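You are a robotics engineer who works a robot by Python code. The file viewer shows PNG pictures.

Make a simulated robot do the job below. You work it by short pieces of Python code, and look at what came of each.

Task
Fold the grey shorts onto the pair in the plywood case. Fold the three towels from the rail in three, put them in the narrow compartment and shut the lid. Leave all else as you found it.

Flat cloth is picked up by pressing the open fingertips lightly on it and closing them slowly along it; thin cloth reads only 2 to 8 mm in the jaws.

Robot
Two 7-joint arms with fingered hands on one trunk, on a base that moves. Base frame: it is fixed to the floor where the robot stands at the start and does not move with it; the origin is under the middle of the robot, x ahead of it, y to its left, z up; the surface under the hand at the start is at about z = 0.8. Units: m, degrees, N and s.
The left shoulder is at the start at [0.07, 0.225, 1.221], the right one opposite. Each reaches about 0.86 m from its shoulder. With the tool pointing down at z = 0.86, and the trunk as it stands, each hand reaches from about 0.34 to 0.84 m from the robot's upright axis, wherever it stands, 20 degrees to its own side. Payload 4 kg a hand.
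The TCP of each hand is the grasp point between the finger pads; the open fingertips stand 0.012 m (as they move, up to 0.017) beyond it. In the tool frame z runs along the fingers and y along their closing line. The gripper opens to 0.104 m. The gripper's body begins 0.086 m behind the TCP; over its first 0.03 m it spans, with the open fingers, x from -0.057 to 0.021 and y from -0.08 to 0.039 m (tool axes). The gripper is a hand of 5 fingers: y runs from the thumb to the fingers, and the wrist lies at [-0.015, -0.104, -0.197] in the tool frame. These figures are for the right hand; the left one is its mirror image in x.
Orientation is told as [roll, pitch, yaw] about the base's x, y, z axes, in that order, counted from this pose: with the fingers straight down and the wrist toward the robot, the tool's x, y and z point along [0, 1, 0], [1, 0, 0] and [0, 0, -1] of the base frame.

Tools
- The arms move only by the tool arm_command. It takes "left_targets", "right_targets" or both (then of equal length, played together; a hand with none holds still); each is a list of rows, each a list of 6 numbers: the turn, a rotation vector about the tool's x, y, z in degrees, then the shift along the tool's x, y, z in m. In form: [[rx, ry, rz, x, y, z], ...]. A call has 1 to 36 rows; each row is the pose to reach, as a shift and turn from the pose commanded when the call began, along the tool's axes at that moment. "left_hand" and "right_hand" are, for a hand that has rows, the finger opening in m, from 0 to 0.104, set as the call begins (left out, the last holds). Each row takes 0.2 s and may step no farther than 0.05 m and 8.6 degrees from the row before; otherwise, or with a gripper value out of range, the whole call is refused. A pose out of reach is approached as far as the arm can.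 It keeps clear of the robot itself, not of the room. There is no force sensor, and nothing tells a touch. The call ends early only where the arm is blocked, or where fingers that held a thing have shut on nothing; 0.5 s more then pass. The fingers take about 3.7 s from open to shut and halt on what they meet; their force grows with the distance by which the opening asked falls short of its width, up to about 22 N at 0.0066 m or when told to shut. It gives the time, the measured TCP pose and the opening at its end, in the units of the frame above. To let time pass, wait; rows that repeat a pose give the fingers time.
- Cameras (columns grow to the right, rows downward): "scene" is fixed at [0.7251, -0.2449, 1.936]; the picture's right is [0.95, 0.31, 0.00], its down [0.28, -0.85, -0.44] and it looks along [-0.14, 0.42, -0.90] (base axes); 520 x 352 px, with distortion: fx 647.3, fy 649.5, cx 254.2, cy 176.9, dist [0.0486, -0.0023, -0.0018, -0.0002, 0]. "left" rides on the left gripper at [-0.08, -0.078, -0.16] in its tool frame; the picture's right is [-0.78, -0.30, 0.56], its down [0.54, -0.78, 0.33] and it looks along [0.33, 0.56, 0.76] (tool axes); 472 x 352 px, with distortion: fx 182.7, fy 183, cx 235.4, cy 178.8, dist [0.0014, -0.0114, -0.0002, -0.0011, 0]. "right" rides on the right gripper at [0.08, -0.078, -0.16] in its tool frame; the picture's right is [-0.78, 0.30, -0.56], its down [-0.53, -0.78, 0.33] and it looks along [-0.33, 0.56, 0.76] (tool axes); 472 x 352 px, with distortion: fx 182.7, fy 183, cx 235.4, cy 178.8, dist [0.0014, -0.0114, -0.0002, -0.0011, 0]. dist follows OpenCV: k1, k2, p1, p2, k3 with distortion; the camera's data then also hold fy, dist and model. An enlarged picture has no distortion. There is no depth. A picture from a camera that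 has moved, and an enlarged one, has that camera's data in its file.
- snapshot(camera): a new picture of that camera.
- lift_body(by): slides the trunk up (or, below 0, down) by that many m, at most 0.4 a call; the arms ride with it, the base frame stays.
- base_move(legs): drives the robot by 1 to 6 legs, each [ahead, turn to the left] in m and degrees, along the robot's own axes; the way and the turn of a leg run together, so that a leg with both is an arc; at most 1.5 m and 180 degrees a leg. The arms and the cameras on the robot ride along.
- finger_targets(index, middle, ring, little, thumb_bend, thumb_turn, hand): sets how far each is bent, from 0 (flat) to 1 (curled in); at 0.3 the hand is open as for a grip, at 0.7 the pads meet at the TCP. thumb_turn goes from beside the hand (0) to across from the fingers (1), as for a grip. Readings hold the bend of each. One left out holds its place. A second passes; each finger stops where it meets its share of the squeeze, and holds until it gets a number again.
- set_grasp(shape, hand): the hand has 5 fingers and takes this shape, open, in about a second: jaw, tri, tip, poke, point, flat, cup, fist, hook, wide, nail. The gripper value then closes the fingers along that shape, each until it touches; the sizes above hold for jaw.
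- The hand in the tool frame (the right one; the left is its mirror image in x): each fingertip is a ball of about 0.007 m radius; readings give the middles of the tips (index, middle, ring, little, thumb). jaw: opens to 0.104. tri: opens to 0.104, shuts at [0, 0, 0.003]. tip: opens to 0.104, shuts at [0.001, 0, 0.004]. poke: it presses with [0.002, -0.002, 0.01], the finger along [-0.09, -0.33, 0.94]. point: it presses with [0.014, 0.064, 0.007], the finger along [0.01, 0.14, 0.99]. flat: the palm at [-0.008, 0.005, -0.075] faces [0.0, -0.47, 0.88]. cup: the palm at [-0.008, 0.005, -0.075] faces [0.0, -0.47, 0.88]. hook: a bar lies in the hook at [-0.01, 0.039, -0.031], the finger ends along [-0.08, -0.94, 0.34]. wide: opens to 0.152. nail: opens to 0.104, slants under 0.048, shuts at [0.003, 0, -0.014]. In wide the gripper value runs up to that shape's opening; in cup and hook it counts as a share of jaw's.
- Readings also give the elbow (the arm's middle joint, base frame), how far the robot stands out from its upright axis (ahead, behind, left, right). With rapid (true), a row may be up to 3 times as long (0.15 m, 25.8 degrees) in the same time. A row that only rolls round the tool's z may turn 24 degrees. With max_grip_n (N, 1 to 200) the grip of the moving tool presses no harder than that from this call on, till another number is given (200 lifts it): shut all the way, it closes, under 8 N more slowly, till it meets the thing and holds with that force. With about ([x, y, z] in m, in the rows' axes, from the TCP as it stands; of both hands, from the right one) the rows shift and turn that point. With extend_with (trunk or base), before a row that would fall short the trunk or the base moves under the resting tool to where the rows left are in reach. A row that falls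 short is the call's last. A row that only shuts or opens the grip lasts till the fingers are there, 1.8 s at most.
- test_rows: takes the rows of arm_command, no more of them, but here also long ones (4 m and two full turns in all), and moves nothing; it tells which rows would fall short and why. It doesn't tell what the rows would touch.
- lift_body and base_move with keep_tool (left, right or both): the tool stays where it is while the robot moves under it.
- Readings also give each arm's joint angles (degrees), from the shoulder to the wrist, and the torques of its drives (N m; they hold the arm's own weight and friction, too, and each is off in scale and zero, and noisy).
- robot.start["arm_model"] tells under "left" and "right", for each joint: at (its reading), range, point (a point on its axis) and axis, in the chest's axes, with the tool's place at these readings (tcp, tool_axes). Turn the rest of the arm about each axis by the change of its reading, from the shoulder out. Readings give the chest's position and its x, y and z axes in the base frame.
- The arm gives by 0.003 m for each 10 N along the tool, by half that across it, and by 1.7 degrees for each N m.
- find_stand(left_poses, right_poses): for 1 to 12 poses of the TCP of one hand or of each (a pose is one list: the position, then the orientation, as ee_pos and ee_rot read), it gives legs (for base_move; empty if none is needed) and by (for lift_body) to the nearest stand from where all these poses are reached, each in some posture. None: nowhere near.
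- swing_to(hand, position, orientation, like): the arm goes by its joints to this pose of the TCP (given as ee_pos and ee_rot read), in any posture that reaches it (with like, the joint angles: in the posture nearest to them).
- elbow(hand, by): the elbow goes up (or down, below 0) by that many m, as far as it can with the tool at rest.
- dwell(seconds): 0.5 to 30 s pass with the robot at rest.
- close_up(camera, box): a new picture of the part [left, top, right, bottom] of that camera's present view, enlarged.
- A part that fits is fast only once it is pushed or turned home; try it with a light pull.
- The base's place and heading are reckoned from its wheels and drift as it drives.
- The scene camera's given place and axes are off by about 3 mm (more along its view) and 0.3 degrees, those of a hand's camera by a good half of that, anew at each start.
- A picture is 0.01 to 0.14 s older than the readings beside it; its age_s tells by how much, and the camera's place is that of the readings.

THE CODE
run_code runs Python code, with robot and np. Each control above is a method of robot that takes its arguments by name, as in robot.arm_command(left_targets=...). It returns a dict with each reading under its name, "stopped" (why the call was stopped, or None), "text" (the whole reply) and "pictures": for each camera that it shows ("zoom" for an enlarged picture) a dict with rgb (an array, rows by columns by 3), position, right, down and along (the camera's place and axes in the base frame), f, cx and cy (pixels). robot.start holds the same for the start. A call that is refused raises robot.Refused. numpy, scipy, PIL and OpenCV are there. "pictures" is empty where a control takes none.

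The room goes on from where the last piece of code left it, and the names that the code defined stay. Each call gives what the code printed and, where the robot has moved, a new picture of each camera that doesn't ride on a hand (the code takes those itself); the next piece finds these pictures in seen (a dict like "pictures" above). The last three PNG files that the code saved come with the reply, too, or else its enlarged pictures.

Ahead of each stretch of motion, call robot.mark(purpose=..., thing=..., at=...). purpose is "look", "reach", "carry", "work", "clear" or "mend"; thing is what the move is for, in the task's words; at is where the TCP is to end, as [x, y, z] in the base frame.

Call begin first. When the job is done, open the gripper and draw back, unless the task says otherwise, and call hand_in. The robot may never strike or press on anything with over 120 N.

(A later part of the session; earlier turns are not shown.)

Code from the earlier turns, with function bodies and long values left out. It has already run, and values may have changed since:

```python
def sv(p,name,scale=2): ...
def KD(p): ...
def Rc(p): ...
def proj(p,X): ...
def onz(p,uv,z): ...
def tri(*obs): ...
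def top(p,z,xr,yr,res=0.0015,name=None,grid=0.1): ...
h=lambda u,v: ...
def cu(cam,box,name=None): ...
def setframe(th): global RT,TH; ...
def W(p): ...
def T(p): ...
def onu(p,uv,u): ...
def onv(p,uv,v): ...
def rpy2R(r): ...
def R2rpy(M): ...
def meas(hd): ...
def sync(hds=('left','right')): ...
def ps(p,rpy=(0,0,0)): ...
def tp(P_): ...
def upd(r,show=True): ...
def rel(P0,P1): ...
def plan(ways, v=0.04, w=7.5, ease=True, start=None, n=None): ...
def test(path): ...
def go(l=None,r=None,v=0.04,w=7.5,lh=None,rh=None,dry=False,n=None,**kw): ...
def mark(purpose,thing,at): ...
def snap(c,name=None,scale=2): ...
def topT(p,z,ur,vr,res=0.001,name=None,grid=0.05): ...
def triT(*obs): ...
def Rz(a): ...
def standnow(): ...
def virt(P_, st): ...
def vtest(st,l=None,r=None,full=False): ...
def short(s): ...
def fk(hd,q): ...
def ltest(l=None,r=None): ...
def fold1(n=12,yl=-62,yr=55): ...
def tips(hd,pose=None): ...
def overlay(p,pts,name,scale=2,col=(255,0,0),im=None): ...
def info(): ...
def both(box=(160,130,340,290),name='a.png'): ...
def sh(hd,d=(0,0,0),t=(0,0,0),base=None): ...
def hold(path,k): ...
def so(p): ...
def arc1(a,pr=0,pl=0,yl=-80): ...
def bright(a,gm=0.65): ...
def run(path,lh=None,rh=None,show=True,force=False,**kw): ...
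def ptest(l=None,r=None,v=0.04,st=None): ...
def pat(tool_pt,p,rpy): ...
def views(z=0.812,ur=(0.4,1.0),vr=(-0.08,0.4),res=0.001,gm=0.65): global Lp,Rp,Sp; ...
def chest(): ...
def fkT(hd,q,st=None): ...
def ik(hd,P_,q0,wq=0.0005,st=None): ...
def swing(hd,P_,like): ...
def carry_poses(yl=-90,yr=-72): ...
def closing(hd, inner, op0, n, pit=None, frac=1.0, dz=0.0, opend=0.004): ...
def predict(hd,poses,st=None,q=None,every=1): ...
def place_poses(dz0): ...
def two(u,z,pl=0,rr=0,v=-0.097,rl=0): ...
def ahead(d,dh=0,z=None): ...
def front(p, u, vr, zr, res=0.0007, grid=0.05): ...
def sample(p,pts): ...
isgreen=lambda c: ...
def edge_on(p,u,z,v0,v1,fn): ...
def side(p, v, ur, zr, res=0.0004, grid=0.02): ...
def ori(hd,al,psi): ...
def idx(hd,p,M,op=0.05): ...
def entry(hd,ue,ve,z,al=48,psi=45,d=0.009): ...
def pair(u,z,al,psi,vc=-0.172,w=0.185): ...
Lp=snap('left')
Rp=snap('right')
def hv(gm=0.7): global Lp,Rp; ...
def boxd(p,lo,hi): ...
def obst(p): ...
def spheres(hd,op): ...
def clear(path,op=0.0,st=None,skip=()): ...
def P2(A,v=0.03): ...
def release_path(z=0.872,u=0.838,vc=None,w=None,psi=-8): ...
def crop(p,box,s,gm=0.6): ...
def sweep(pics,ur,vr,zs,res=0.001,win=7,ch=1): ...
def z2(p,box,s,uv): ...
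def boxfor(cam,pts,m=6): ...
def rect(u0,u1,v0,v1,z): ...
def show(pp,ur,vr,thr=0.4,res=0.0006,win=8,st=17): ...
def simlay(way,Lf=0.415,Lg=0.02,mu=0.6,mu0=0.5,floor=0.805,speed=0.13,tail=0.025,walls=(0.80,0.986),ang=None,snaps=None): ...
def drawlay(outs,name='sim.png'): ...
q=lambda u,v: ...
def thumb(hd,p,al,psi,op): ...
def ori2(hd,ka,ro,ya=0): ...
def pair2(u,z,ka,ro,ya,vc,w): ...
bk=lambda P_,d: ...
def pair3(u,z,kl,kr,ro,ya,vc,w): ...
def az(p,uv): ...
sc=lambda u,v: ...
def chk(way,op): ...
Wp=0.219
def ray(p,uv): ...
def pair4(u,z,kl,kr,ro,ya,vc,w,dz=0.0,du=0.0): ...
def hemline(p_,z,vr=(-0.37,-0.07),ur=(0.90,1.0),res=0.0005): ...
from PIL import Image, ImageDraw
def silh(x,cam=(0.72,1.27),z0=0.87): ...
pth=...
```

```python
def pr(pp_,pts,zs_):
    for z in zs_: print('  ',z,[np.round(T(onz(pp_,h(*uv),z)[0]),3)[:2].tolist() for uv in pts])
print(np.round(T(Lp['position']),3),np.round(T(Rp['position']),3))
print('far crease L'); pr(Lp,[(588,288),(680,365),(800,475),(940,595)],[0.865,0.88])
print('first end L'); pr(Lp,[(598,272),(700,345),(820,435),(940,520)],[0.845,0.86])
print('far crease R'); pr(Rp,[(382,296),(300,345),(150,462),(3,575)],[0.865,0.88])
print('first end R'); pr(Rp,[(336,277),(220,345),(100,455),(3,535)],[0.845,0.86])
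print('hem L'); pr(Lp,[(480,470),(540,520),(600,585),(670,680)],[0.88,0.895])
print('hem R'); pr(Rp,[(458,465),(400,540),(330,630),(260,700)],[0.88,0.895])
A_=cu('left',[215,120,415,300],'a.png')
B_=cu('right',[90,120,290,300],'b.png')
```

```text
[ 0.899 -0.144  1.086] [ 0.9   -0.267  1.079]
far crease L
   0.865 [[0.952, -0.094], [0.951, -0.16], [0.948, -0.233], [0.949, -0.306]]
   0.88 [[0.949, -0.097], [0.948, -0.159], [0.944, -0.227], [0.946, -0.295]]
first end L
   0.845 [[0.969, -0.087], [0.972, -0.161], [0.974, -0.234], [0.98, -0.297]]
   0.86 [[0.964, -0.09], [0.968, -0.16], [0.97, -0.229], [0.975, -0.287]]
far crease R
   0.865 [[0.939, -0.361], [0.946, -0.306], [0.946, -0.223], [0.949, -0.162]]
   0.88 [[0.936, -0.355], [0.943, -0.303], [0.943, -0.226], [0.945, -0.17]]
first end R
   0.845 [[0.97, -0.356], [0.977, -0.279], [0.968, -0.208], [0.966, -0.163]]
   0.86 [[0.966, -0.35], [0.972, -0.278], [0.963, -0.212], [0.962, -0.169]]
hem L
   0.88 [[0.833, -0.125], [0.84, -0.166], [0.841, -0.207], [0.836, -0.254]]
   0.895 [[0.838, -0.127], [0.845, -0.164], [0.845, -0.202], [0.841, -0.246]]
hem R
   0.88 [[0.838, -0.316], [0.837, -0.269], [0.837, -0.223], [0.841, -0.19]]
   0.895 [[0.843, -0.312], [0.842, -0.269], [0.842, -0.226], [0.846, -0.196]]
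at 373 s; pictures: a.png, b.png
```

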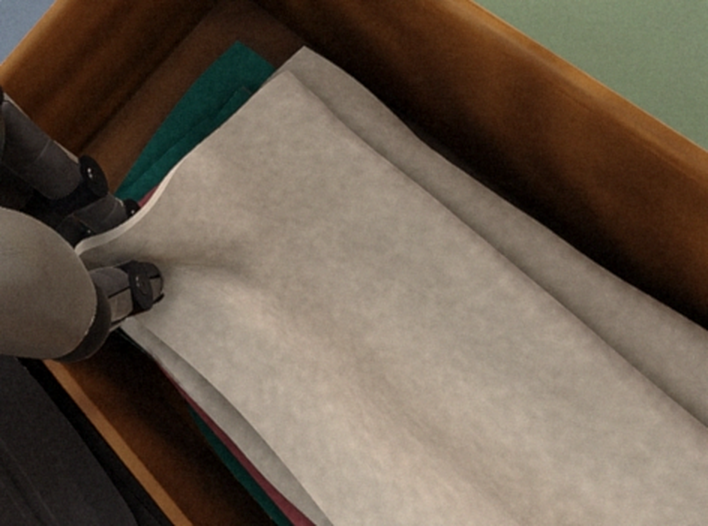

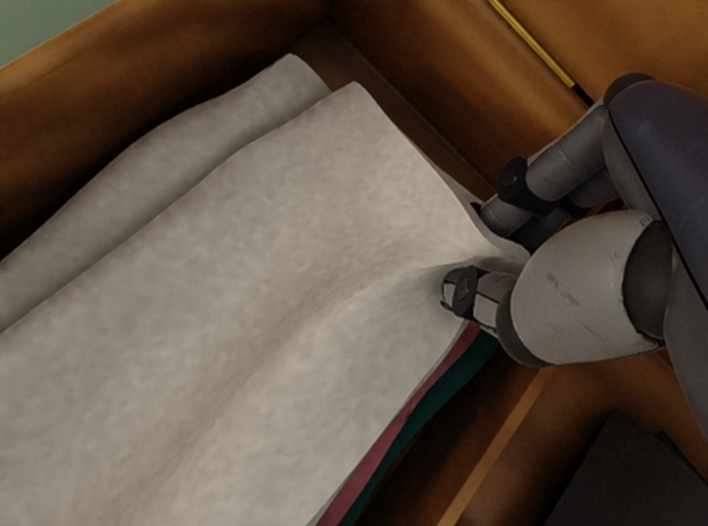

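```python
A_=cu('left',[270,120,350,180]); B_=cu('right',[130,120,210,180])
im=np.hstack([bright(A_['rgb'],0.55),bright(B_['rgb'],0.55)])
Image.fromarray(im.astype(np.uint8)).resize((im.shape[1]*3//2,im.shape[0]*3//2),Image.BICUBIC).save('a.png')
A2=cu('left',[370,180,470,280]); B2=cu('right',[0,160,120,280])
hh=min(A2['rgb'].shape[0],B2['rgb'].shape[0])
im=np.hstack([bright(A2['rgb'],0.55)[:hh],bright(B2['rgb'],0.55)[:hh]])
Image.fromarray(im.astype(np.uint8)).resize((im.shape[1]*3//2,im.shape[0]*3//2),Image.BICUBIC).save('b.png')
```

```text
Traceback (most recent call last):
  File "code211", line 6, in <module>
    im=np.hstack([bright(A2['rgb'],0.55)[:hh],bright(B2['rgb'],0.55)[:hh]])
                  ~~~~~~~~~~~~~~~~~~~~~~^^^^^
TypeError: 'Image' object is not subscriptable
at 373 s; pictures: a.png
```

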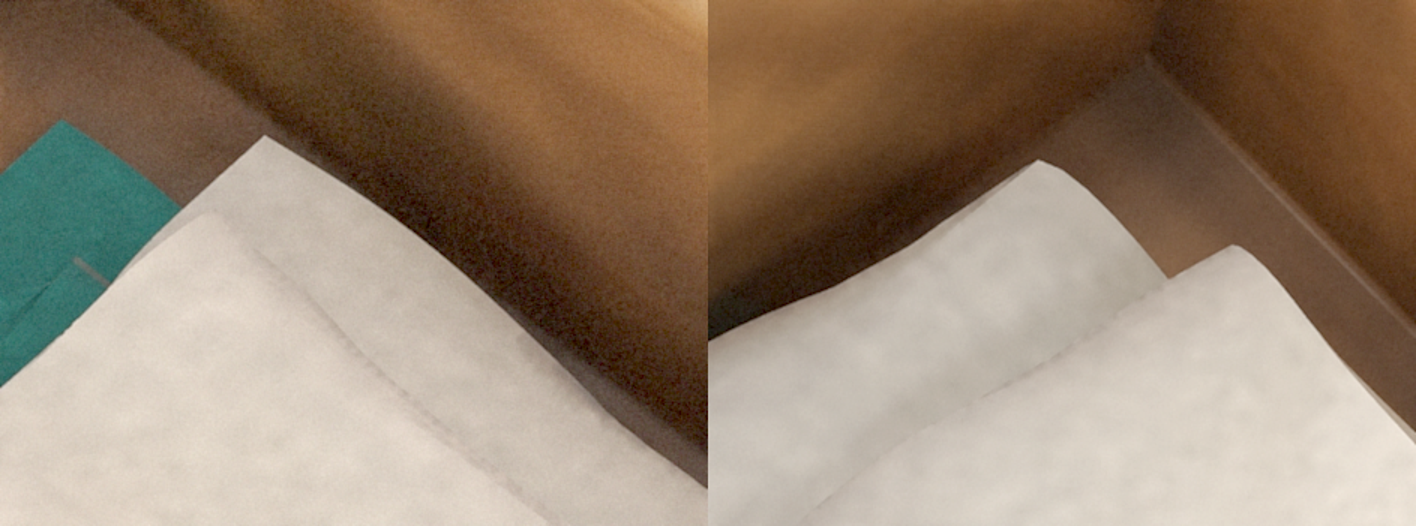

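```python
pth=P2([pair4(0.878,0.925,69,78,76,18,-0.219,Wp,0.0),pair4(0.895,0.985,72,73,56,26,-0.215,Wp,0.008),pair4(0.878,1.06,70,70,48,31,-0.21,Wp,0.014),pair4(0.885,1.135,68,68,47,30,-0.205,Wp,0.016),pair4(0.925,1.195,68,68,48,27,-0.203,Wp,0.016),pair4(0.932,1.214,68,68,48,26,-0.203,Wp,0.016)],v=[.02,.03,.03,.03,.022,.01])
clear(pth)
```

```text
left 17 rows; ik err 0.000; j6 -107..-88; elbow end [0.72 0.21 1.32] {'hand left wall': (0.022, 0, 14), 'hand divider': (0.026, 0, 12)}
right 17 rows; ik err 0.000; j6 -79..-54; elbow end [ 0.49 -0.3   1.14] {'hand right wall': (0.029, 0, 14), 'hand divider': (0.028, 0, 12), 'hand lid': (0.022, 5, 15)}
at 373 s; pictures: none, as the robot has not moved
```

```python
mark('mend','grey towel',[0.932,-0.203,1.214])
r=run(pth)
A_=cu('left',[150,210,330,352],'a.png')
B_=cu('right',[170,210,350,352],'b.png')
for z in [0.84,0.85,0.86,0.87]:
    vs_,ul=hemline(A_,z,ur=(0.87,1.0)); _,ur_=hemline(B_,z,ur=(0.87,1.0)); m=np.isfinite(ul+ur_); d=(ul-ur_)[m]
    print(z,m.sum(),round(d.mean(),4),round(d.std(),4))
vs_,ul=hemline(A_,0.85,ur=(0.87,1.0)); _,ur_=hemline(B_,0.85,ur=(0.87,1.0))
print(np.round(np.c_[vs_,ul,ur_][::4],3).tolist())
```

```text
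t 376.9 stopped None base [0.2989, 0.0586, -29.9] chest z 1.3127
  left [ 0.9317 -0.0952  1.2214] [-46.5  -2.3  56.4] open 0.0 q [86.6, 2.3, -79.8, 75.3, 24.7, -105.9, 147.8] elb [0.72 0.21 1.3 ]
  right [ 0.9326 -0.3127  1.205 ] [ 46.5  -2.7 -56.6] open 0.0 q [53.8, 20.4, -18.9, 83.0, 21.7, -71.4, 70.9] elb [ 0.49 -0.3   1.14]
0.84 70 0.0094 0.0058
0.85 69 0.0094 0.0055
0.86 69 0.0094 0.0052
0.87 68 0.0095 0.0051
[[-0.37, nan, nan], [-0.354, nan, 0.966], [-0.338, 0.971, 0.96], [-0.322, 0.968, 0.958], [-0.306, 0.966, 0.958], [-0.29, 0.962, 0.958], [-0.274, 0.96, 0.962], [-0.258, 0.958, 0.954], [-0.242, 0.957, 0.953], [-0.226, 0.958, 0.951], [-0.21, 0.959, 0.95], [-0.194, 0.96, 0.951], [-0.178, 0.96, 0.951], [-0.162, 0.964, 0.953], [-0.146, 0.969, 0.956], [-0.13, 0.972, 0.959], [-0.114, 0.976, 0.96], [-0.098, 0.978, 0.959], [-0.082, 0.981, 0.959]]
at 378 s; pictures: scene, a.png, b.png
```

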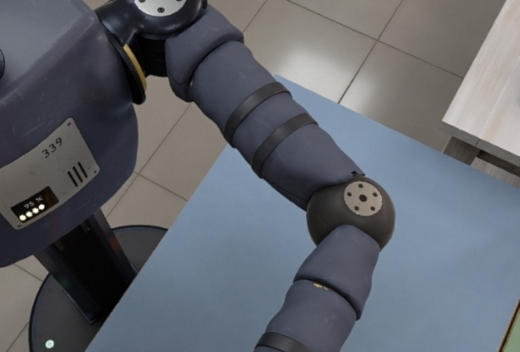

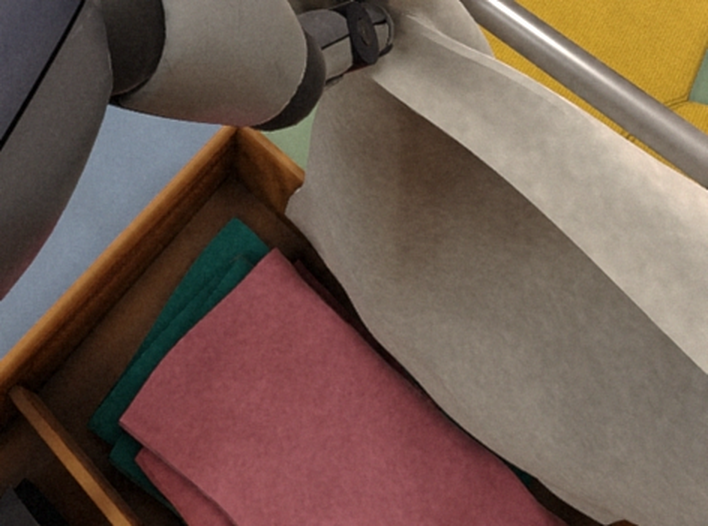

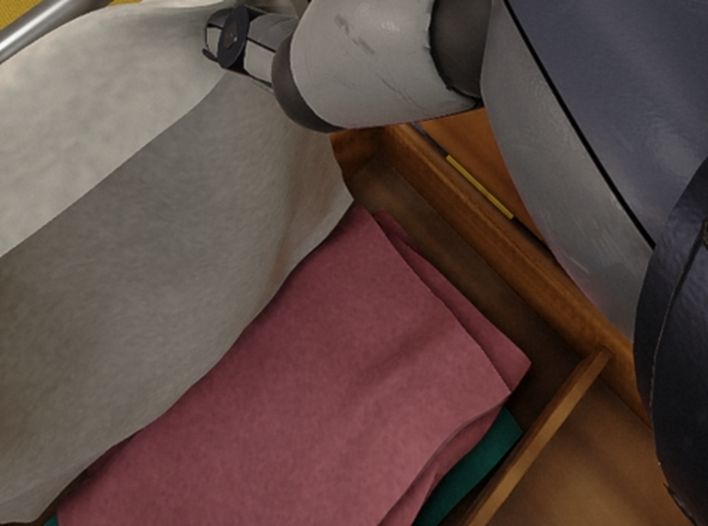

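```python
A_=cu('left',[150,210,330,352],'a.png')
B_=cu('right',[170,210,350,352],'b.png')
for z in [0.83,0.84,0.85,0.86,0.87,0.88]:
    vs_,ul=hemline(A_,z,ur=(0.87,1.0)); _,ur_=hemline(B_,z,ur=(0.87,1.0)); m=np.isfinite(ul+ur_); d=(ul-ur_)[m]
    print(z,m.sum(),round(d.mean(),4),round(d.std(),4))
vs_,ul=hemline(A_,0.85,ur=(0.87,1.0)); _,ur_=hemline(B_,0.85,ur=(0.87,1.0))
print(np.round(np.c_[vs_,ul,ur_][::4],3).tolist())
```

```text
0.83 68 -0.0001 0.0032
0.84 67 -0.0001 0.0035
0.85 66 0.0 0.0034
0.86 65 0.0003 0.0028
0.87 63 0.0002 0.0023
0.88 62 0.0001 0.0023
[[-0.37, nan, nan], [-0.354, nan, 0.971], [-0.338, 0.964, 0.964], [-0.322, 0.962, 0.961], [-0.306, 0.961, 0.96], [-0.29, 0.958, 0.96], [-0.274, 0.955, 0.964], [-0.258, 0.953, 0.954], [-0.242, 0.952, 0.954], [-0.226, 0.953, 0.952], [-0.21, 0.954, 0.952], [-0.194, 0.953, 0.952], [-0.178, 0.954, 0.953], [-0.162, 0.956, 0.955], [-0.146, 0.96, 0.958], [-0.13, 0.961, 0.96], [-0.114, 0.963, 0.961], [-0.098, 0.962, 0.961], [-0.082, 0.962, 0.961]]
at 379 s; pictures: a.png, b.png
```

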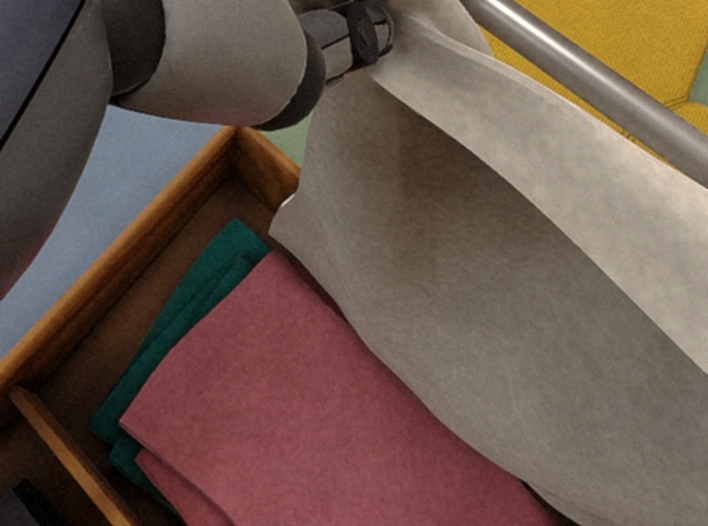

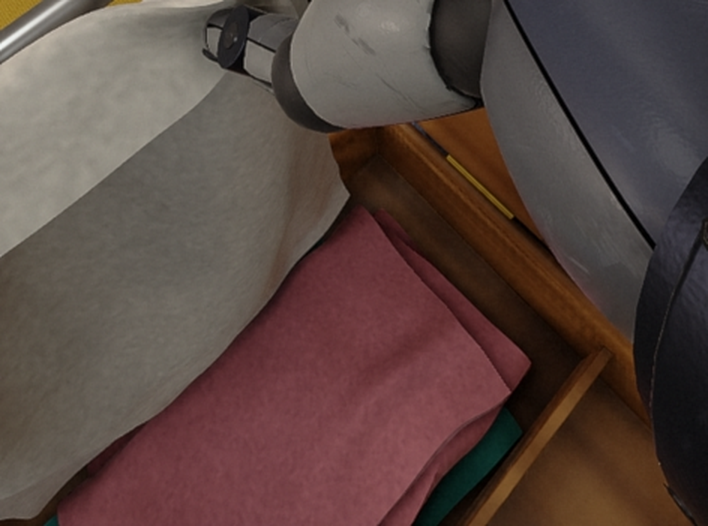

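```python
hv()
C_=cu('left',[195,170,295,290],'c.png')
for z in [0.83,0.84,0.85,0.86,0.87,0.88]:
    print(z,np.round(T(onz(A_,q(270,232),z)[0]),3),np.round(T(onz(B_,q(350,198),z)[0]),3))
```

```text
0.83 [ 0.967 -0.081  0.83 ] [ 0.971 -0.355  0.83 ]
0.84 [ 0.965 -0.082  0.84 ] [ 0.968 -0.354  0.84 ]
0.85 [ 0.962 -0.083  0.85 ] [ 0.966 -0.352  0.85 ]
0.86 [ 0.96  -0.084  0.86 ] [ 0.963 -0.351  0.86 ]
0.87 [ 0.958 -0.085  0.87 ] [ 0.961 -0.349  0.87 ]
0.88 [ 0.955 -0.086  0.88 ] [ 0.958 -0.348  0.88 ]
at 379 s; pictures: left.png, right.png, c.png
```

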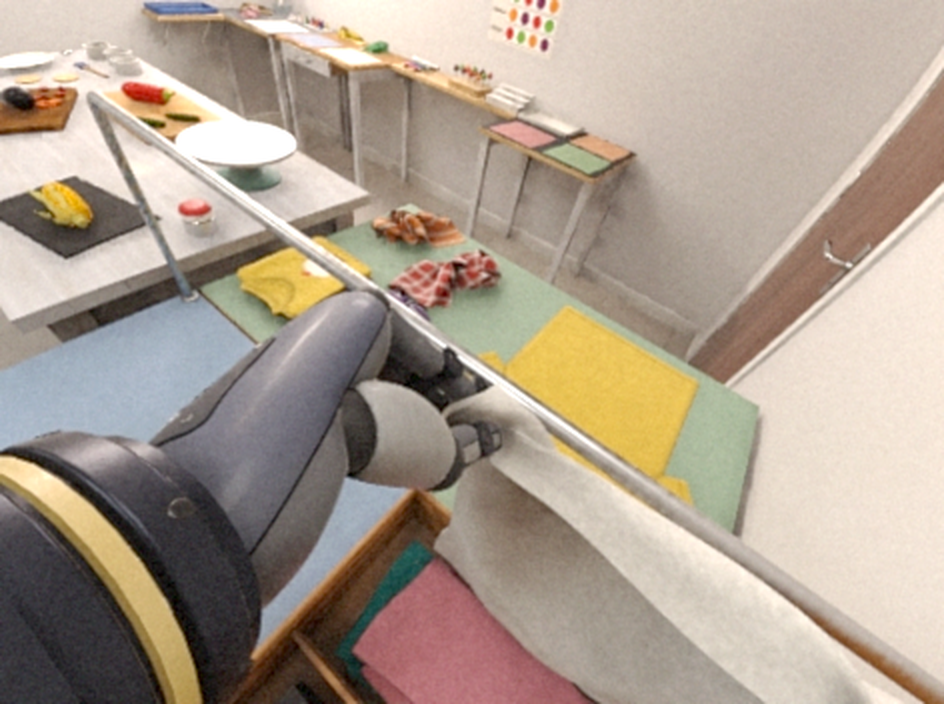

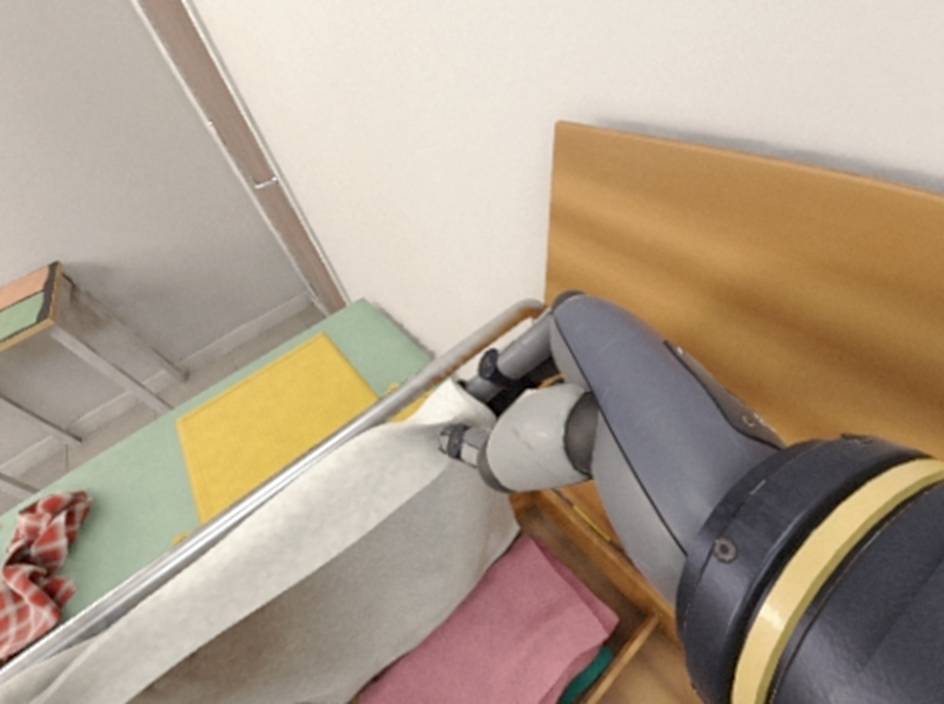

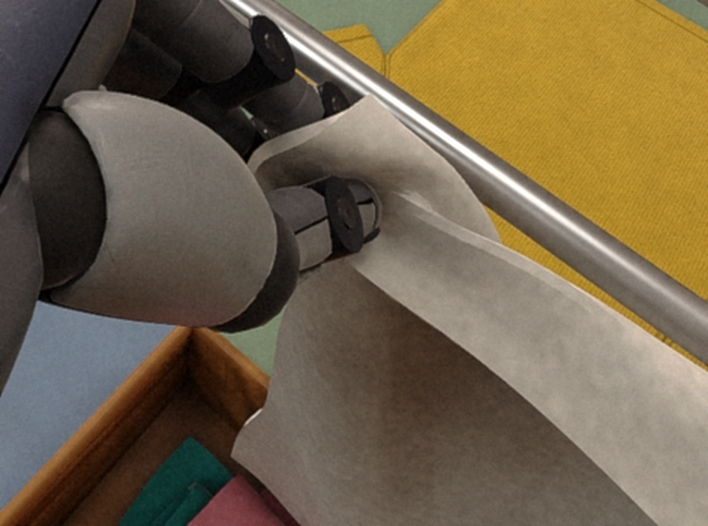

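```python
pth=P2([pair4(0.90,1.203,68,68,48,28,-0.205,Wp,0.016),pair4(0.86,1.166,68,68,45,33,-0.207,Wp,0.016),pair4(0.815,1.113,68,68,42,39,-0.21,Wp,0.016)],v=[.011,.016,.018])
clear(pth)
mark('work','grey towel',[0.815,-0.21,1.113])
r=run(pth)
hv()
```

```text
left 12 rows; ik err 0.000; j6 -115..-107; elbow end [0.71 0.19 1.28] {}
right 12 rows; ik err 0.000; j6 -73..-48; elbow end [ 0.32 -0.32  1.06] {'hand lid': (0.026, 11, 15)}
t 381.8 stopped None base [0.2989, 0.0586, -29.9] chest z 1.3143
  left [ 0.8145 -0.1026  1.121 ] [-50.  -15.7  48.8] open 0.0 q [83.6, -1.1, -103.2, 94.1, 21.2, -115.3, 166.1] elb [0.71 0.19 1.27]
  right [ 0.8144 -0.3198  1.1048] [ 49.9 -15.6 -48.7] open 0.0 q [19.3, 33.6, -9.6, 107.0, 26.9, -47.8, 63.6] elb [ 0.32 -0.32  1.06]
at 382 s; pictures: scene, left.png, right.png
```

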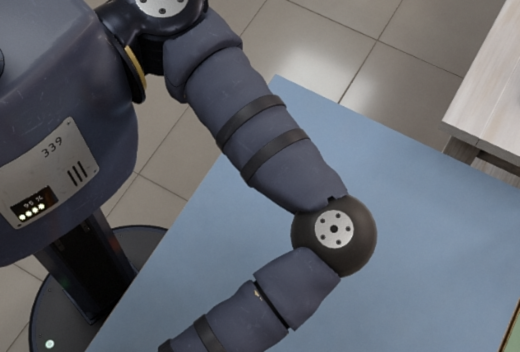

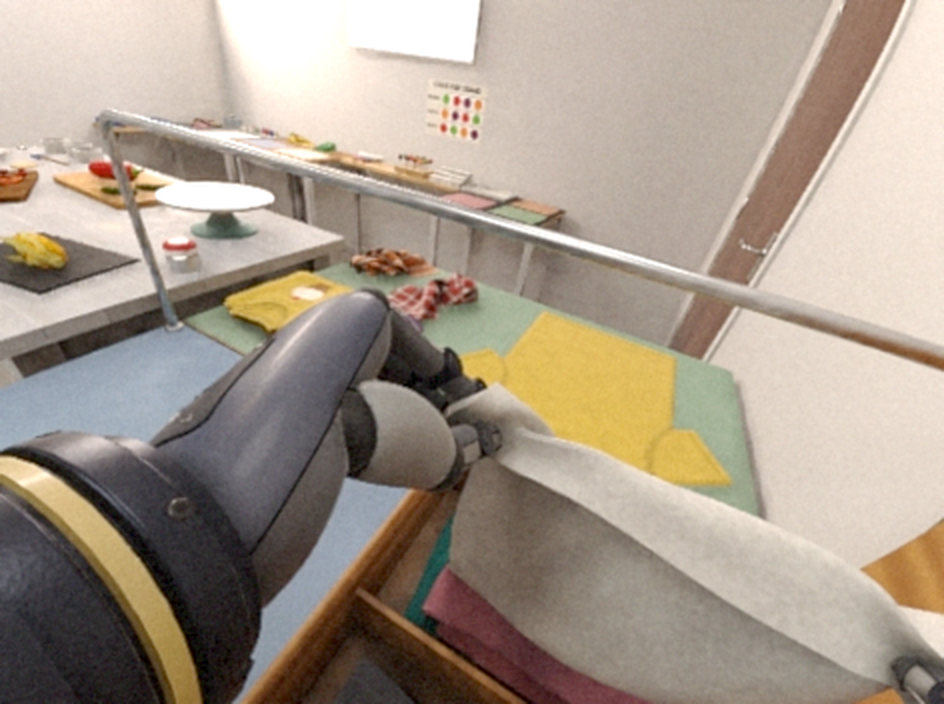

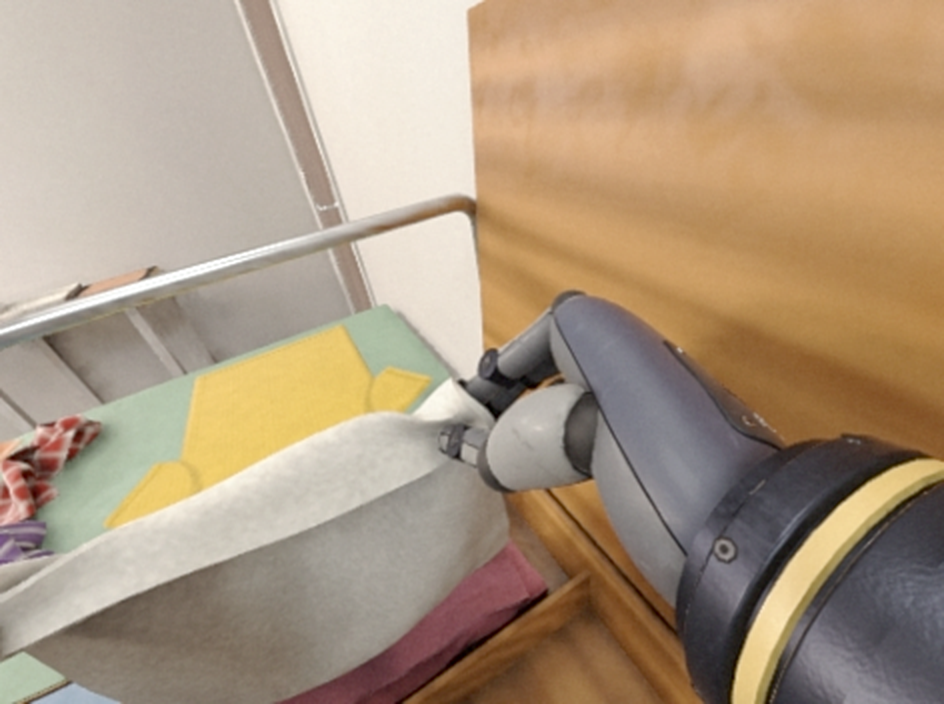

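```python
print('L'); pr(Lp,[(449,567),(490,600),(530,638),(580,672),(640,698)],[0.85,0.87,0.89])
print('R'); pr(Rp,[(509,540),(470,575),(420,622),(360,665),(290,698)],[0.85,0.87,0.89])
A_=cu('left',[190,215,390,352],'a.png')
B_=cu('right',[100,215,300,352],'b.png')
```

```text
L
   0.85 [[0.87, -0.086], [0.864, -0.138], [0.855, -0.186], [0.854, -0.237], [0.863, -0.291]]
   0.87 [[0.861, -0.089], [0.856, -0.138], [0.847, -0.184], [0.846, -0.232], [0.854, -0.284]]
   0.89 [[0.852, -0.091], [0.847, -0.139], [0.838, -0.182], [0.837, -0.228], [0.845, -0.276]]
R
   0.85 [[0.877, -0.362], [0.868, -0.308], [0.856, -0.248], [0.853, -0.188], [0.861, -0.127]]
   0.87 [[0.867, -0.357], [0.859, -0.307], [0.847, -0.249], [0.844, -0.192], [0.852, -0.134]]
   0.89 [[0.857, -0.353], [0.849, -0.305], [0.838, -0.251], [0.835, -0.197], [0.843, -0.142]]
at 382 s; pictures: a.png, b.png
```

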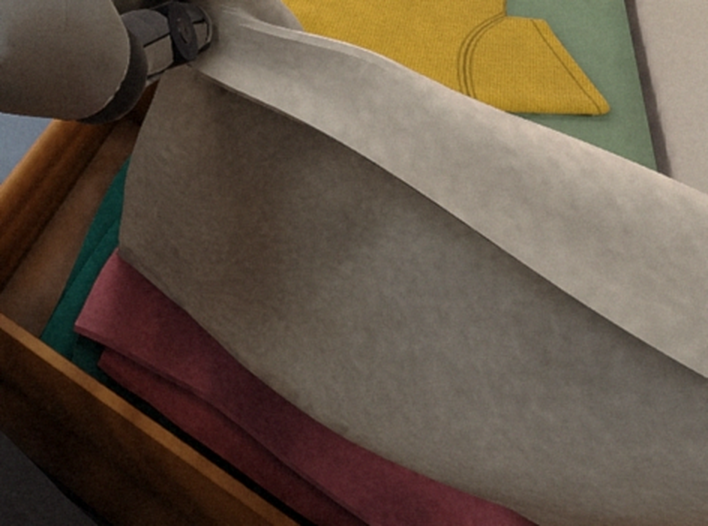

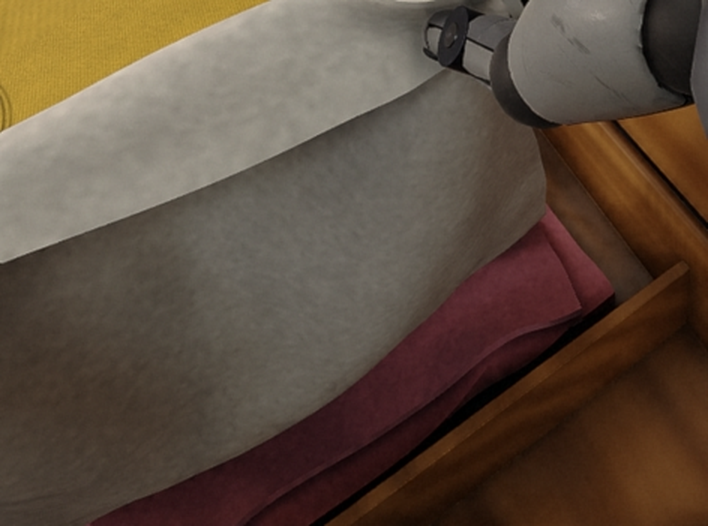

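```python
pth=P2([pair4(0.85,1.072,70,70,47,33,-0.214,Wp,0.015),pair4(0.912,1.01,73,73,53,27,-0.218,Wp,0.012)],v=0.016)
clear(pth)
mark('work','grey towel',[0.912,-0.218,1.01])
r=run(pth)
hv()
```

```text
left 10 rows; ik err 0.000; j6 -114..-95; elbow end [0.69 0.17 1.23] {}
right 10 rows; ik err 0.000; j6 -54..-49; elbow end [ 0.43 -0.27  1.07] {'hand lid': (0.02, 9, 15)}
t 384.5 stopped None base [0.2989, 0.0586, -29.9] chest z 1.3139
  left [ 0.9111 -0.1108  1.0164] [-40.4  -3.8  58.7] open 0.0 q [68.9, -5.9, -88.7, 59.7, 16.3, -97.1, 156.0] elb [0.68 0.17 1.2 ]
  right [ 0.9123 -0.3273  1.0033] [ 40.1  -3.8 -58.6] open 0.0 q [35.2, 17.3, -17.1, 76.6, 9.8, -53.1, 68.9] elb [ 0.44 -0.27  1.07]
at 385 s; pictures: scene, left.png, right.png
```

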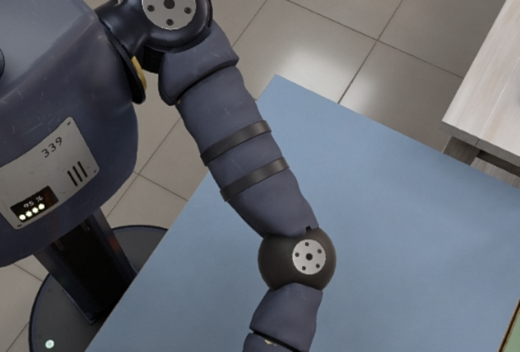

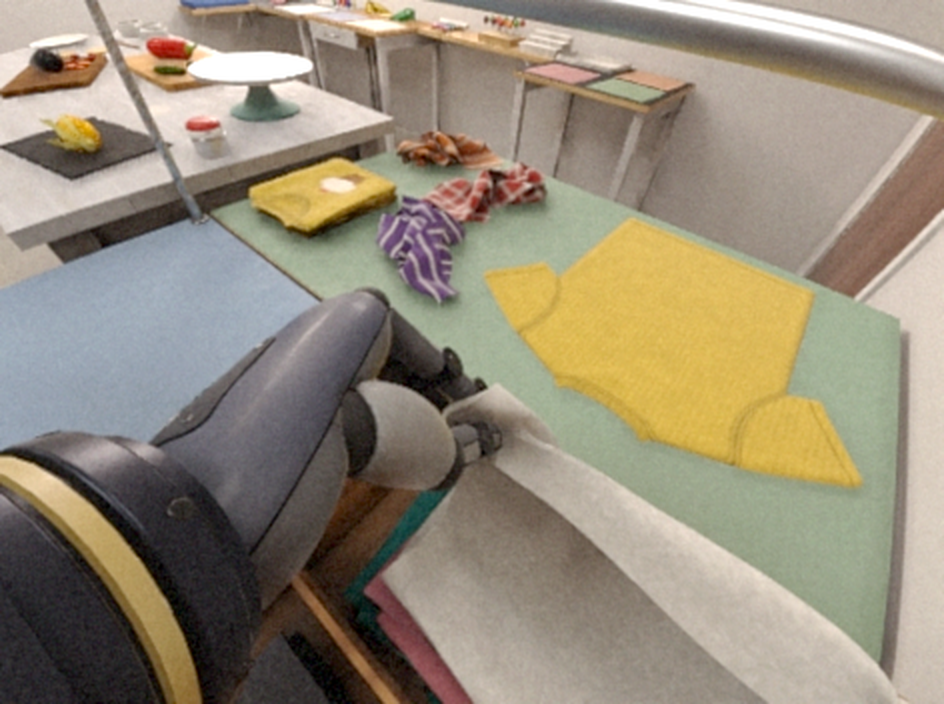

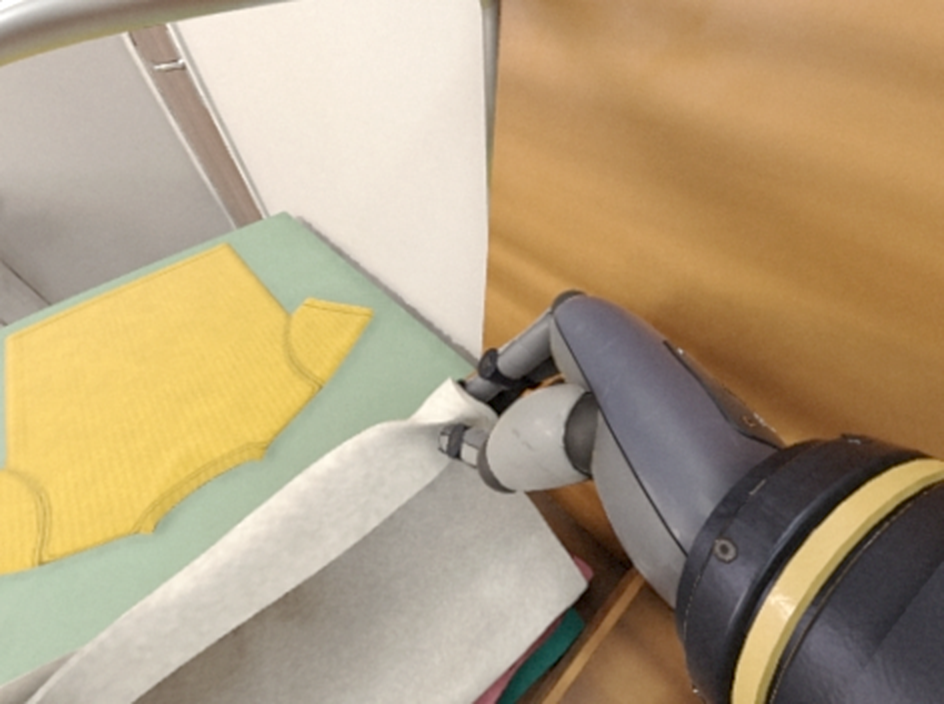

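```python
print('L'); pr(Lp,[(381,574),(410,615),(440,655),(472,700),(445,495)],[0.86,0.875])
print('R'); pr(Rp,[(587,586),(555,620),(515,662),(475,700),(527,492)],[0.86,0.875])
pth=P2([pair4(0.945,0.968,71,76,58,22,-0.219,Wp,0.008),pair4(0.927,0.925,69,78,68,20,-0.219,Wp,0.004),pair4(0.885,0.905,69,78,78,18,-0.219,Wp,0.0),pair4(0.852,0.899,69,78,87,16,-0.219,Wp,0.0)],v=0.016)
clear(pth)
```

```text
L
   0.86 [[0.838, -0.088], [0.835, -0.124], [0.833, -0.157], [0.83, -0.189], [0.915, -0.083]]
   0.875 [[0.838, -0.092], [0.835, -0.126], [0.833, -0.157], [0.83, -0.188], [0.911, -0.086]]
R
   0.86 [[0.821, -0.354], [0.823, -0.321], [0.825, -0.284], [0.828, -0.252], [0.897, -0.372]]
   0.875 [[0.821, -0.35], [0.823, -0.319], [0.825, -0.284], [0.828, -0.253], [0.894, -0.367]]
left 13 rows; ik err 0.000; j6 -95..-81; elbow end [0.66 0.14 1.17] {'hand left wall': (0.018, 10, 14), 'hand divider': (0.014, 12, 12)}
right 13 rows; ik err 0.000; j6 -81..-53; elbow end [ 0.49 -0.24  1.09] {'hand right wall': (0.024, 11, 14), 'hand divider': (0.017, 12, 12), 'hand lid': (0.02, 0, 15)}
at 385 s; pictures: none, as the robot has not moved
```

```python
pth=P2([pair4(0.945,0.968,71,76,58,22,-0.219,Wp,0.008),pair4(0.927,0.925,69,78,68,20,-0.219,Wp,0.003,0.003),pair4(0.885,0.905,69,78,78,18,-0.219,Wp,0.0,0.006),pair4(0.853,0.899,69,78,87,16,-0.219,Wp,0.0,0.006)],v=0.016)
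mark('work','grey towel',[0.853,-0.219,0.899])
r=run(pth)
hv()
```

```text
t 388.0 stopped None base [0.2989, 0.0586, -29.9] chest z 1.3141
  left [ 0.8559 -0.1119  0.8992] [-9.3 19.  71.5] open 0.0 q [65.4, -12.6, -80.7, 34.8, 46.3, -87.2, 143.8] elb [0.66 0.14 1.18]
  right [ 0.8501 -0.3286  0.8983] [  6.5  10.6 -73.2] open 0.0 q [44.1, 10.3, -22.3, 56.7, 0.1, -81.3, 71.2] elb [ 0.49 -0.24  1.09]
at 388 s; pictures: scene, left.png, right.png
```

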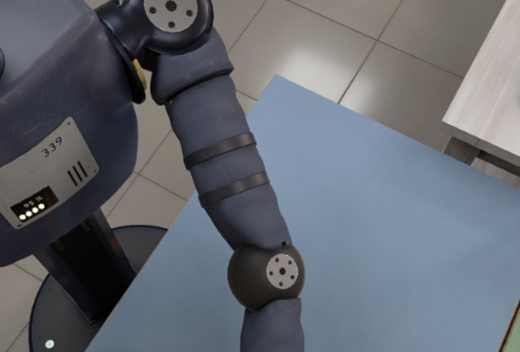

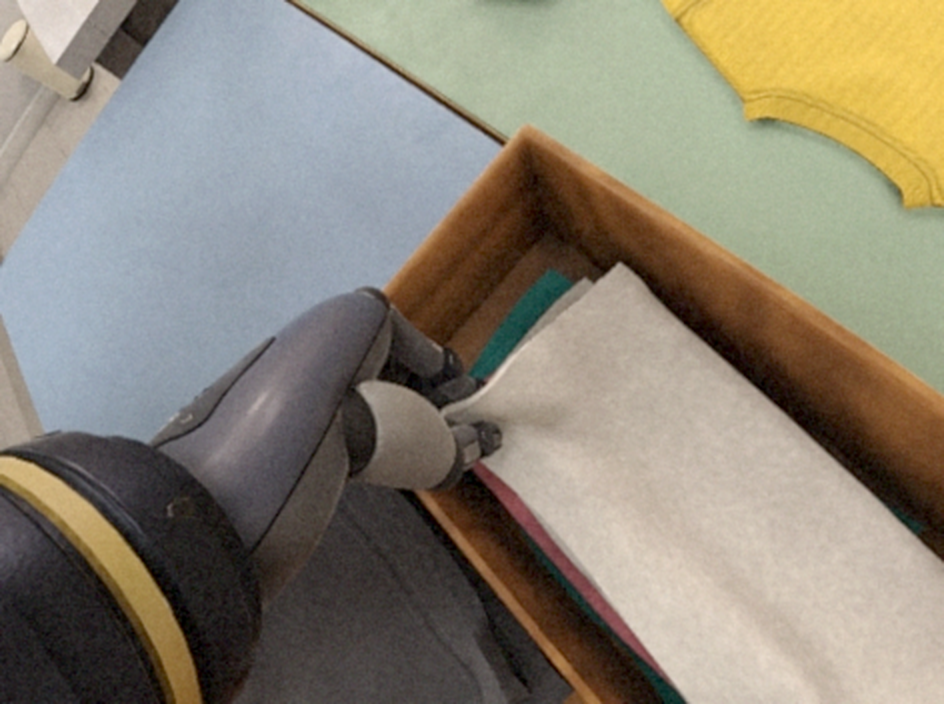

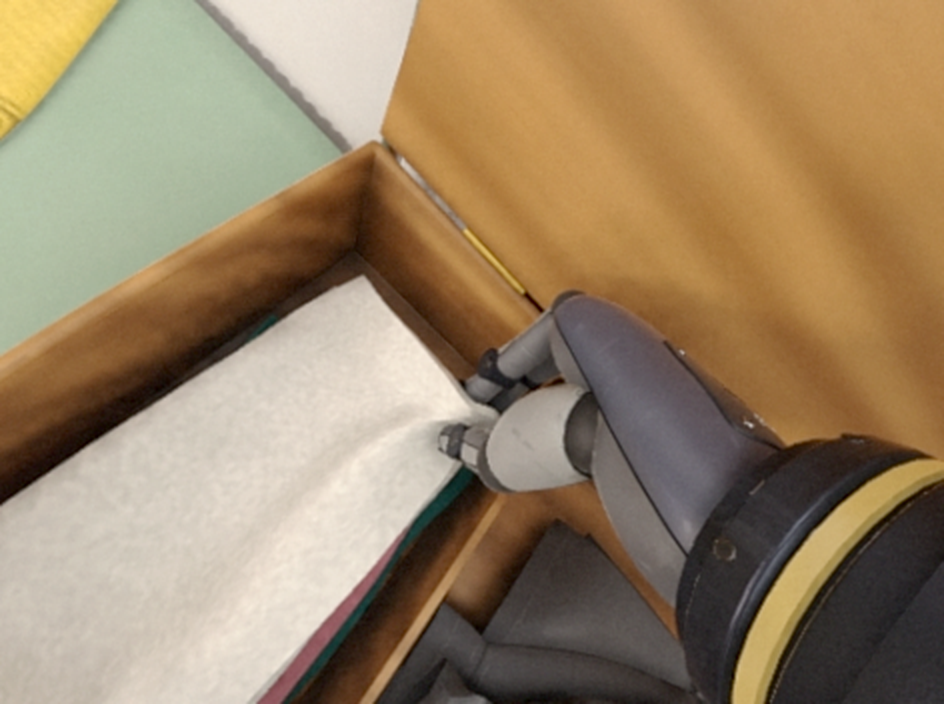

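```python
print('far crease L'); pr(Lp,[(620,262),(720,355),(830,458),(940,560)],[0.87])
print('far crease R'); pr(Rp,[(363,275),(250,345),(120,428),(3,505)],[0.87])
print('hem L'); pr(Lp,[(485,465),(560,545),(620,620),(685,700)],[0.885])
print('hem R'); pr(Rp,[(458,465),(400,535),(330,615),(255,700)],[0.885])
pth=P2([pair4(0.854,0.899,71,79,87,16,-0.219,Wp,0.0,0.006)],v=0.01)
pth=hold(pth,max(0,5-len(pth['left'])))
clear(pth,op=0.028)
mark('clear','grey towel',[0.857,-0.219,0.925])
r=run(pth,lh=0.028,rh=0.028)
pth=P2([pair4(0.857,0.925,72,80,87,16,-0.219,Wp+0.006,0.0,0.006)],v=0.01)
r=run(pth)
hv()
```

```text
far crease L
   0.87 [[0.975, -0.099], [0.968, -0.17], [0.962, -0.235], [0.959, -0.293]]
far crease R
   0.87 [[0.95, -0.361], [0.956, -0.288], [0.96, -0.227], [0.964, -0.182]]
hem L
   0.885 [[0.84, -0.126], [0.842, -0.181], [0.839, -0.222], [0.837, -0.261]]
hem R
   0.885 [[0.835, -0.315], [0.836, -0.271], [0.839, -0.229], [0.841, -0.192]]
left 5 rows; ik err 0.000; j6 -88..-88; elbow end [0.65 0.13 1.19] {'hand left wall': (0.016, 0, 14), 'hand divider': (0.019, 4, 12)}
right 5 rows; ik err 0.000; j6 -81..-81; elbow end [ 0.49 -0.24  1.09] {'hand right wall': (0.019, 0, 13), 'hand divider': (0.017, 0, 12), 'hand lid': (0.019, 4, 14)}
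t 389.3 stopped None base [0.2989, 0.0586, -29.9] chest z 1.3141
  left [ 0.857  -0.1101  0.8991] [-8.6 17.2 72.2] open 0.0279 q [66.0, -15.0, -81.0, 30.2, 46.2, -87.6, 142.3] elb [0.65 0.12 1.19]
  right [ 0.8509 -0.3298  0.899 ] [  5.8   9.7 -73.3] open 0.0286 q [44.5, 10.1, -22.9, 56.2, -0.7, -81.4, 71.4] elb [ 0.49 -0.24  1.09]
t 390.5 stopped None base [0.2989, 0.0586, -29.9] chest z 1.3141
  left [ 0.8601 -0.1069  0.9251] [-8.1 16.3 72.4] open 0.0279 q [67.9, -13.3, -79.8, 34.3, 46.5, -92.0, 142.6] elb [0.66 0.13 1.2 ]
  right [ 0.8536 -0.3325  0.9253] [  5.6   8.6 -73.4] open 0.0286 q [45.7, 10.5, -22.9, 58.9, -1.2, -84.9, 70.7] elb [ 0.49 -0.24  1.1 ]
at 390 s; pictures: scene, left.png, right.png
```

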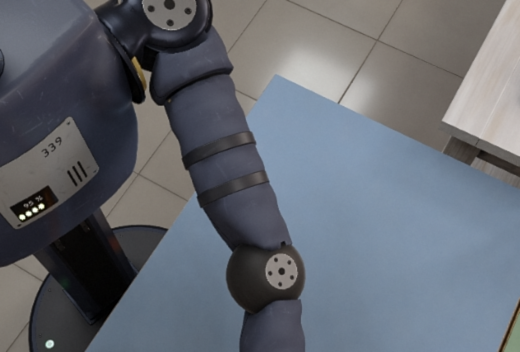

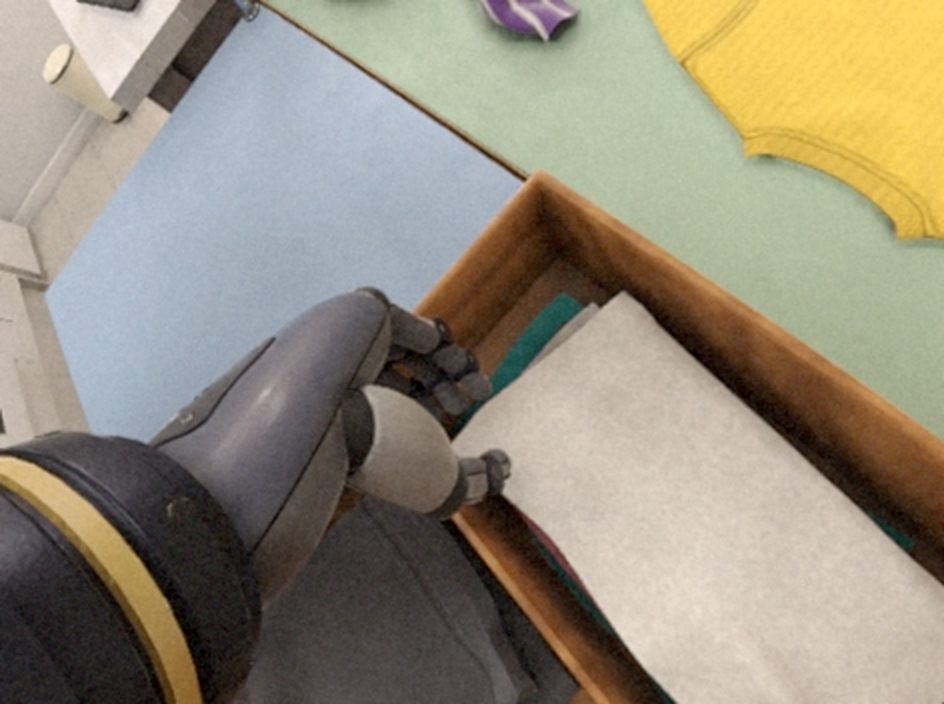

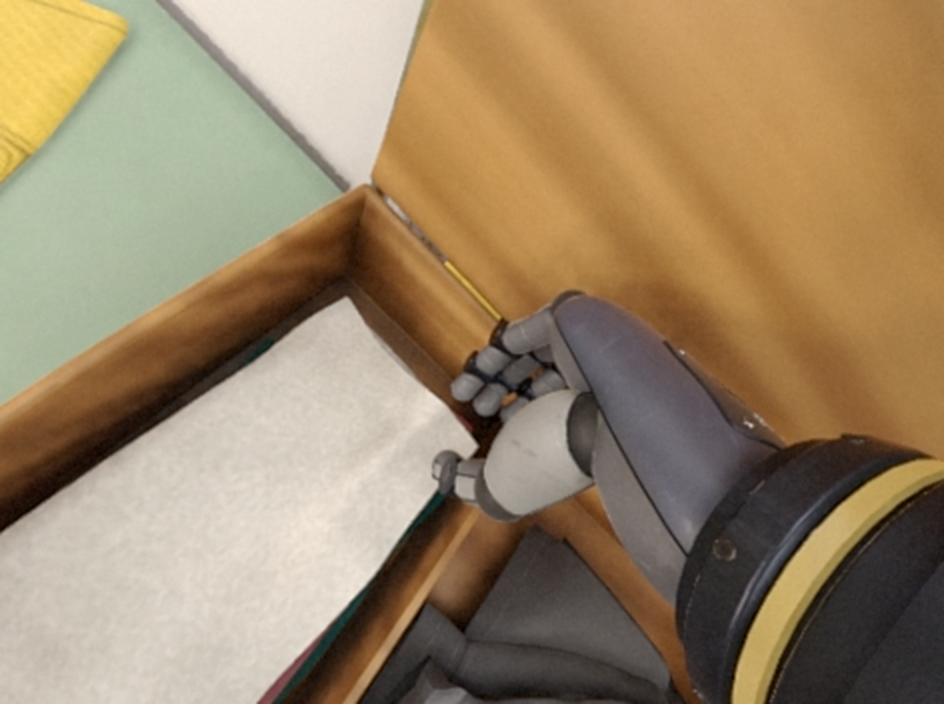

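```python
A_=cu('left',[230,130,470,350]); B_=cu('right',[0,130,260,350])
zs=np.arange(0.83,0.925,0.002)
try:
    show([A_,B_],(0.81,0.98),(-0.31,-0.14))
except Exception as e:
    print('ERR',repr(e))
print('hem L'); pr(Lp,[(455,440),(505,497),(560,548),(610,620),(680,700)],[0.87,0.885,0.9])
print('hem R'); pr(Rp,[(478,447),(430,505),(380,570),(320,640),(262,700)],[0.87,0.885,0.9])
```

```text
-0.14 -0.15 -0.17 -0.18 -0.19 -0.20 -0.21 -0.22 -0.23 -0.24 -0.25 -0.26 -0.27 -0.28 -0.29 -0.30 -0.31
0.975     .     .     .     .     .    86    76    72    94   124     .    74     .     .     .     .     .
0.965     .     .     .     .     .     .     .     .     .     .     .     .     .     .     .     .     .
0.955     .     .     .     .     .     .     .     .   104     .     .     .     .     .     .     .     .
0.945     .     .     .     .     .     .     .     .     .     .     .     .     .     .     .     .     .
0.934     .     .     .     .     .     .     .     .     .     .     .     .     .     .     .     .     .
0.924     .     .     .     .     .     .     .     .     .     .     .     .     .     .     .     .     .
0.914     .     .     .     .     .     .     .     .     .     .     .     .     .    32     .    78     .
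0.904     .     .     .     .     .     .    46     .     .     .     .     .     .     .     .     .    50
0.894     .     .    66     .     .    44     .     .     .     .     .     .     .     .     .     .     .
0.883    46     .     .     .     .    46     .     .     .     .     .    46    48   114     .     .    66
0.873     .     .     .    64    44    46     .     .     .     .     .     .     .    96    76    82    64
0.863     .     .     .     .     .     .     .     .     .     .     .    54    54    52     .    58    46
0.853     .     .     .     .    48    46     .     .     .     .    54    54     .    52    52    56    56
0.843     .     .     .     .     .    98    96   100   108   114     .     .     .     .    52    54     .
0.832     .     .     .     .    66    72    74    78    82    84    84     .     .     .     .     .     .
0.822     .     .    34    34     .     .     .    58     .    62    62    58    50    46    46     .     .
0.812     .     .    30    36    42    78    84   112   100   100    98    30    34    30    30    30    30
hem L
   0.87 [[0.827, -0.088], [0.828, -0.138], [0.834, -0.181], [0.829, -0.224], [0.83, -0.271]]
   0.885 [[0.832, -0.092], [0.833, -0.139], [0.839, -0.179], [0.834, -0.219], [0.835, -0.263]]
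   0.9 [[0.837, -0.096], [0.838, -0.139], [0.843, -0.177], [0.839, -0.215], [0.84, -0.256]]
hem R
   0.87 [[0.822, -0.35], [0.824, -0.301], [0.824, -0.257], [0.827, -0.216], [0.831, -0.185]]
   0.885 [[0.827, -0.345], [0.829, -0.299], [0.829, -0.258], [0.831, -0.219], [0.835, -0.19]]
   0.9 [[0.832, -0.339], [0.834, -0.296], [0.834, -0.258], [0.836, -0.222], [0.84, -0.195]]
at 390 s; pictures: 923_zoom.png, 924_zoom.png
```

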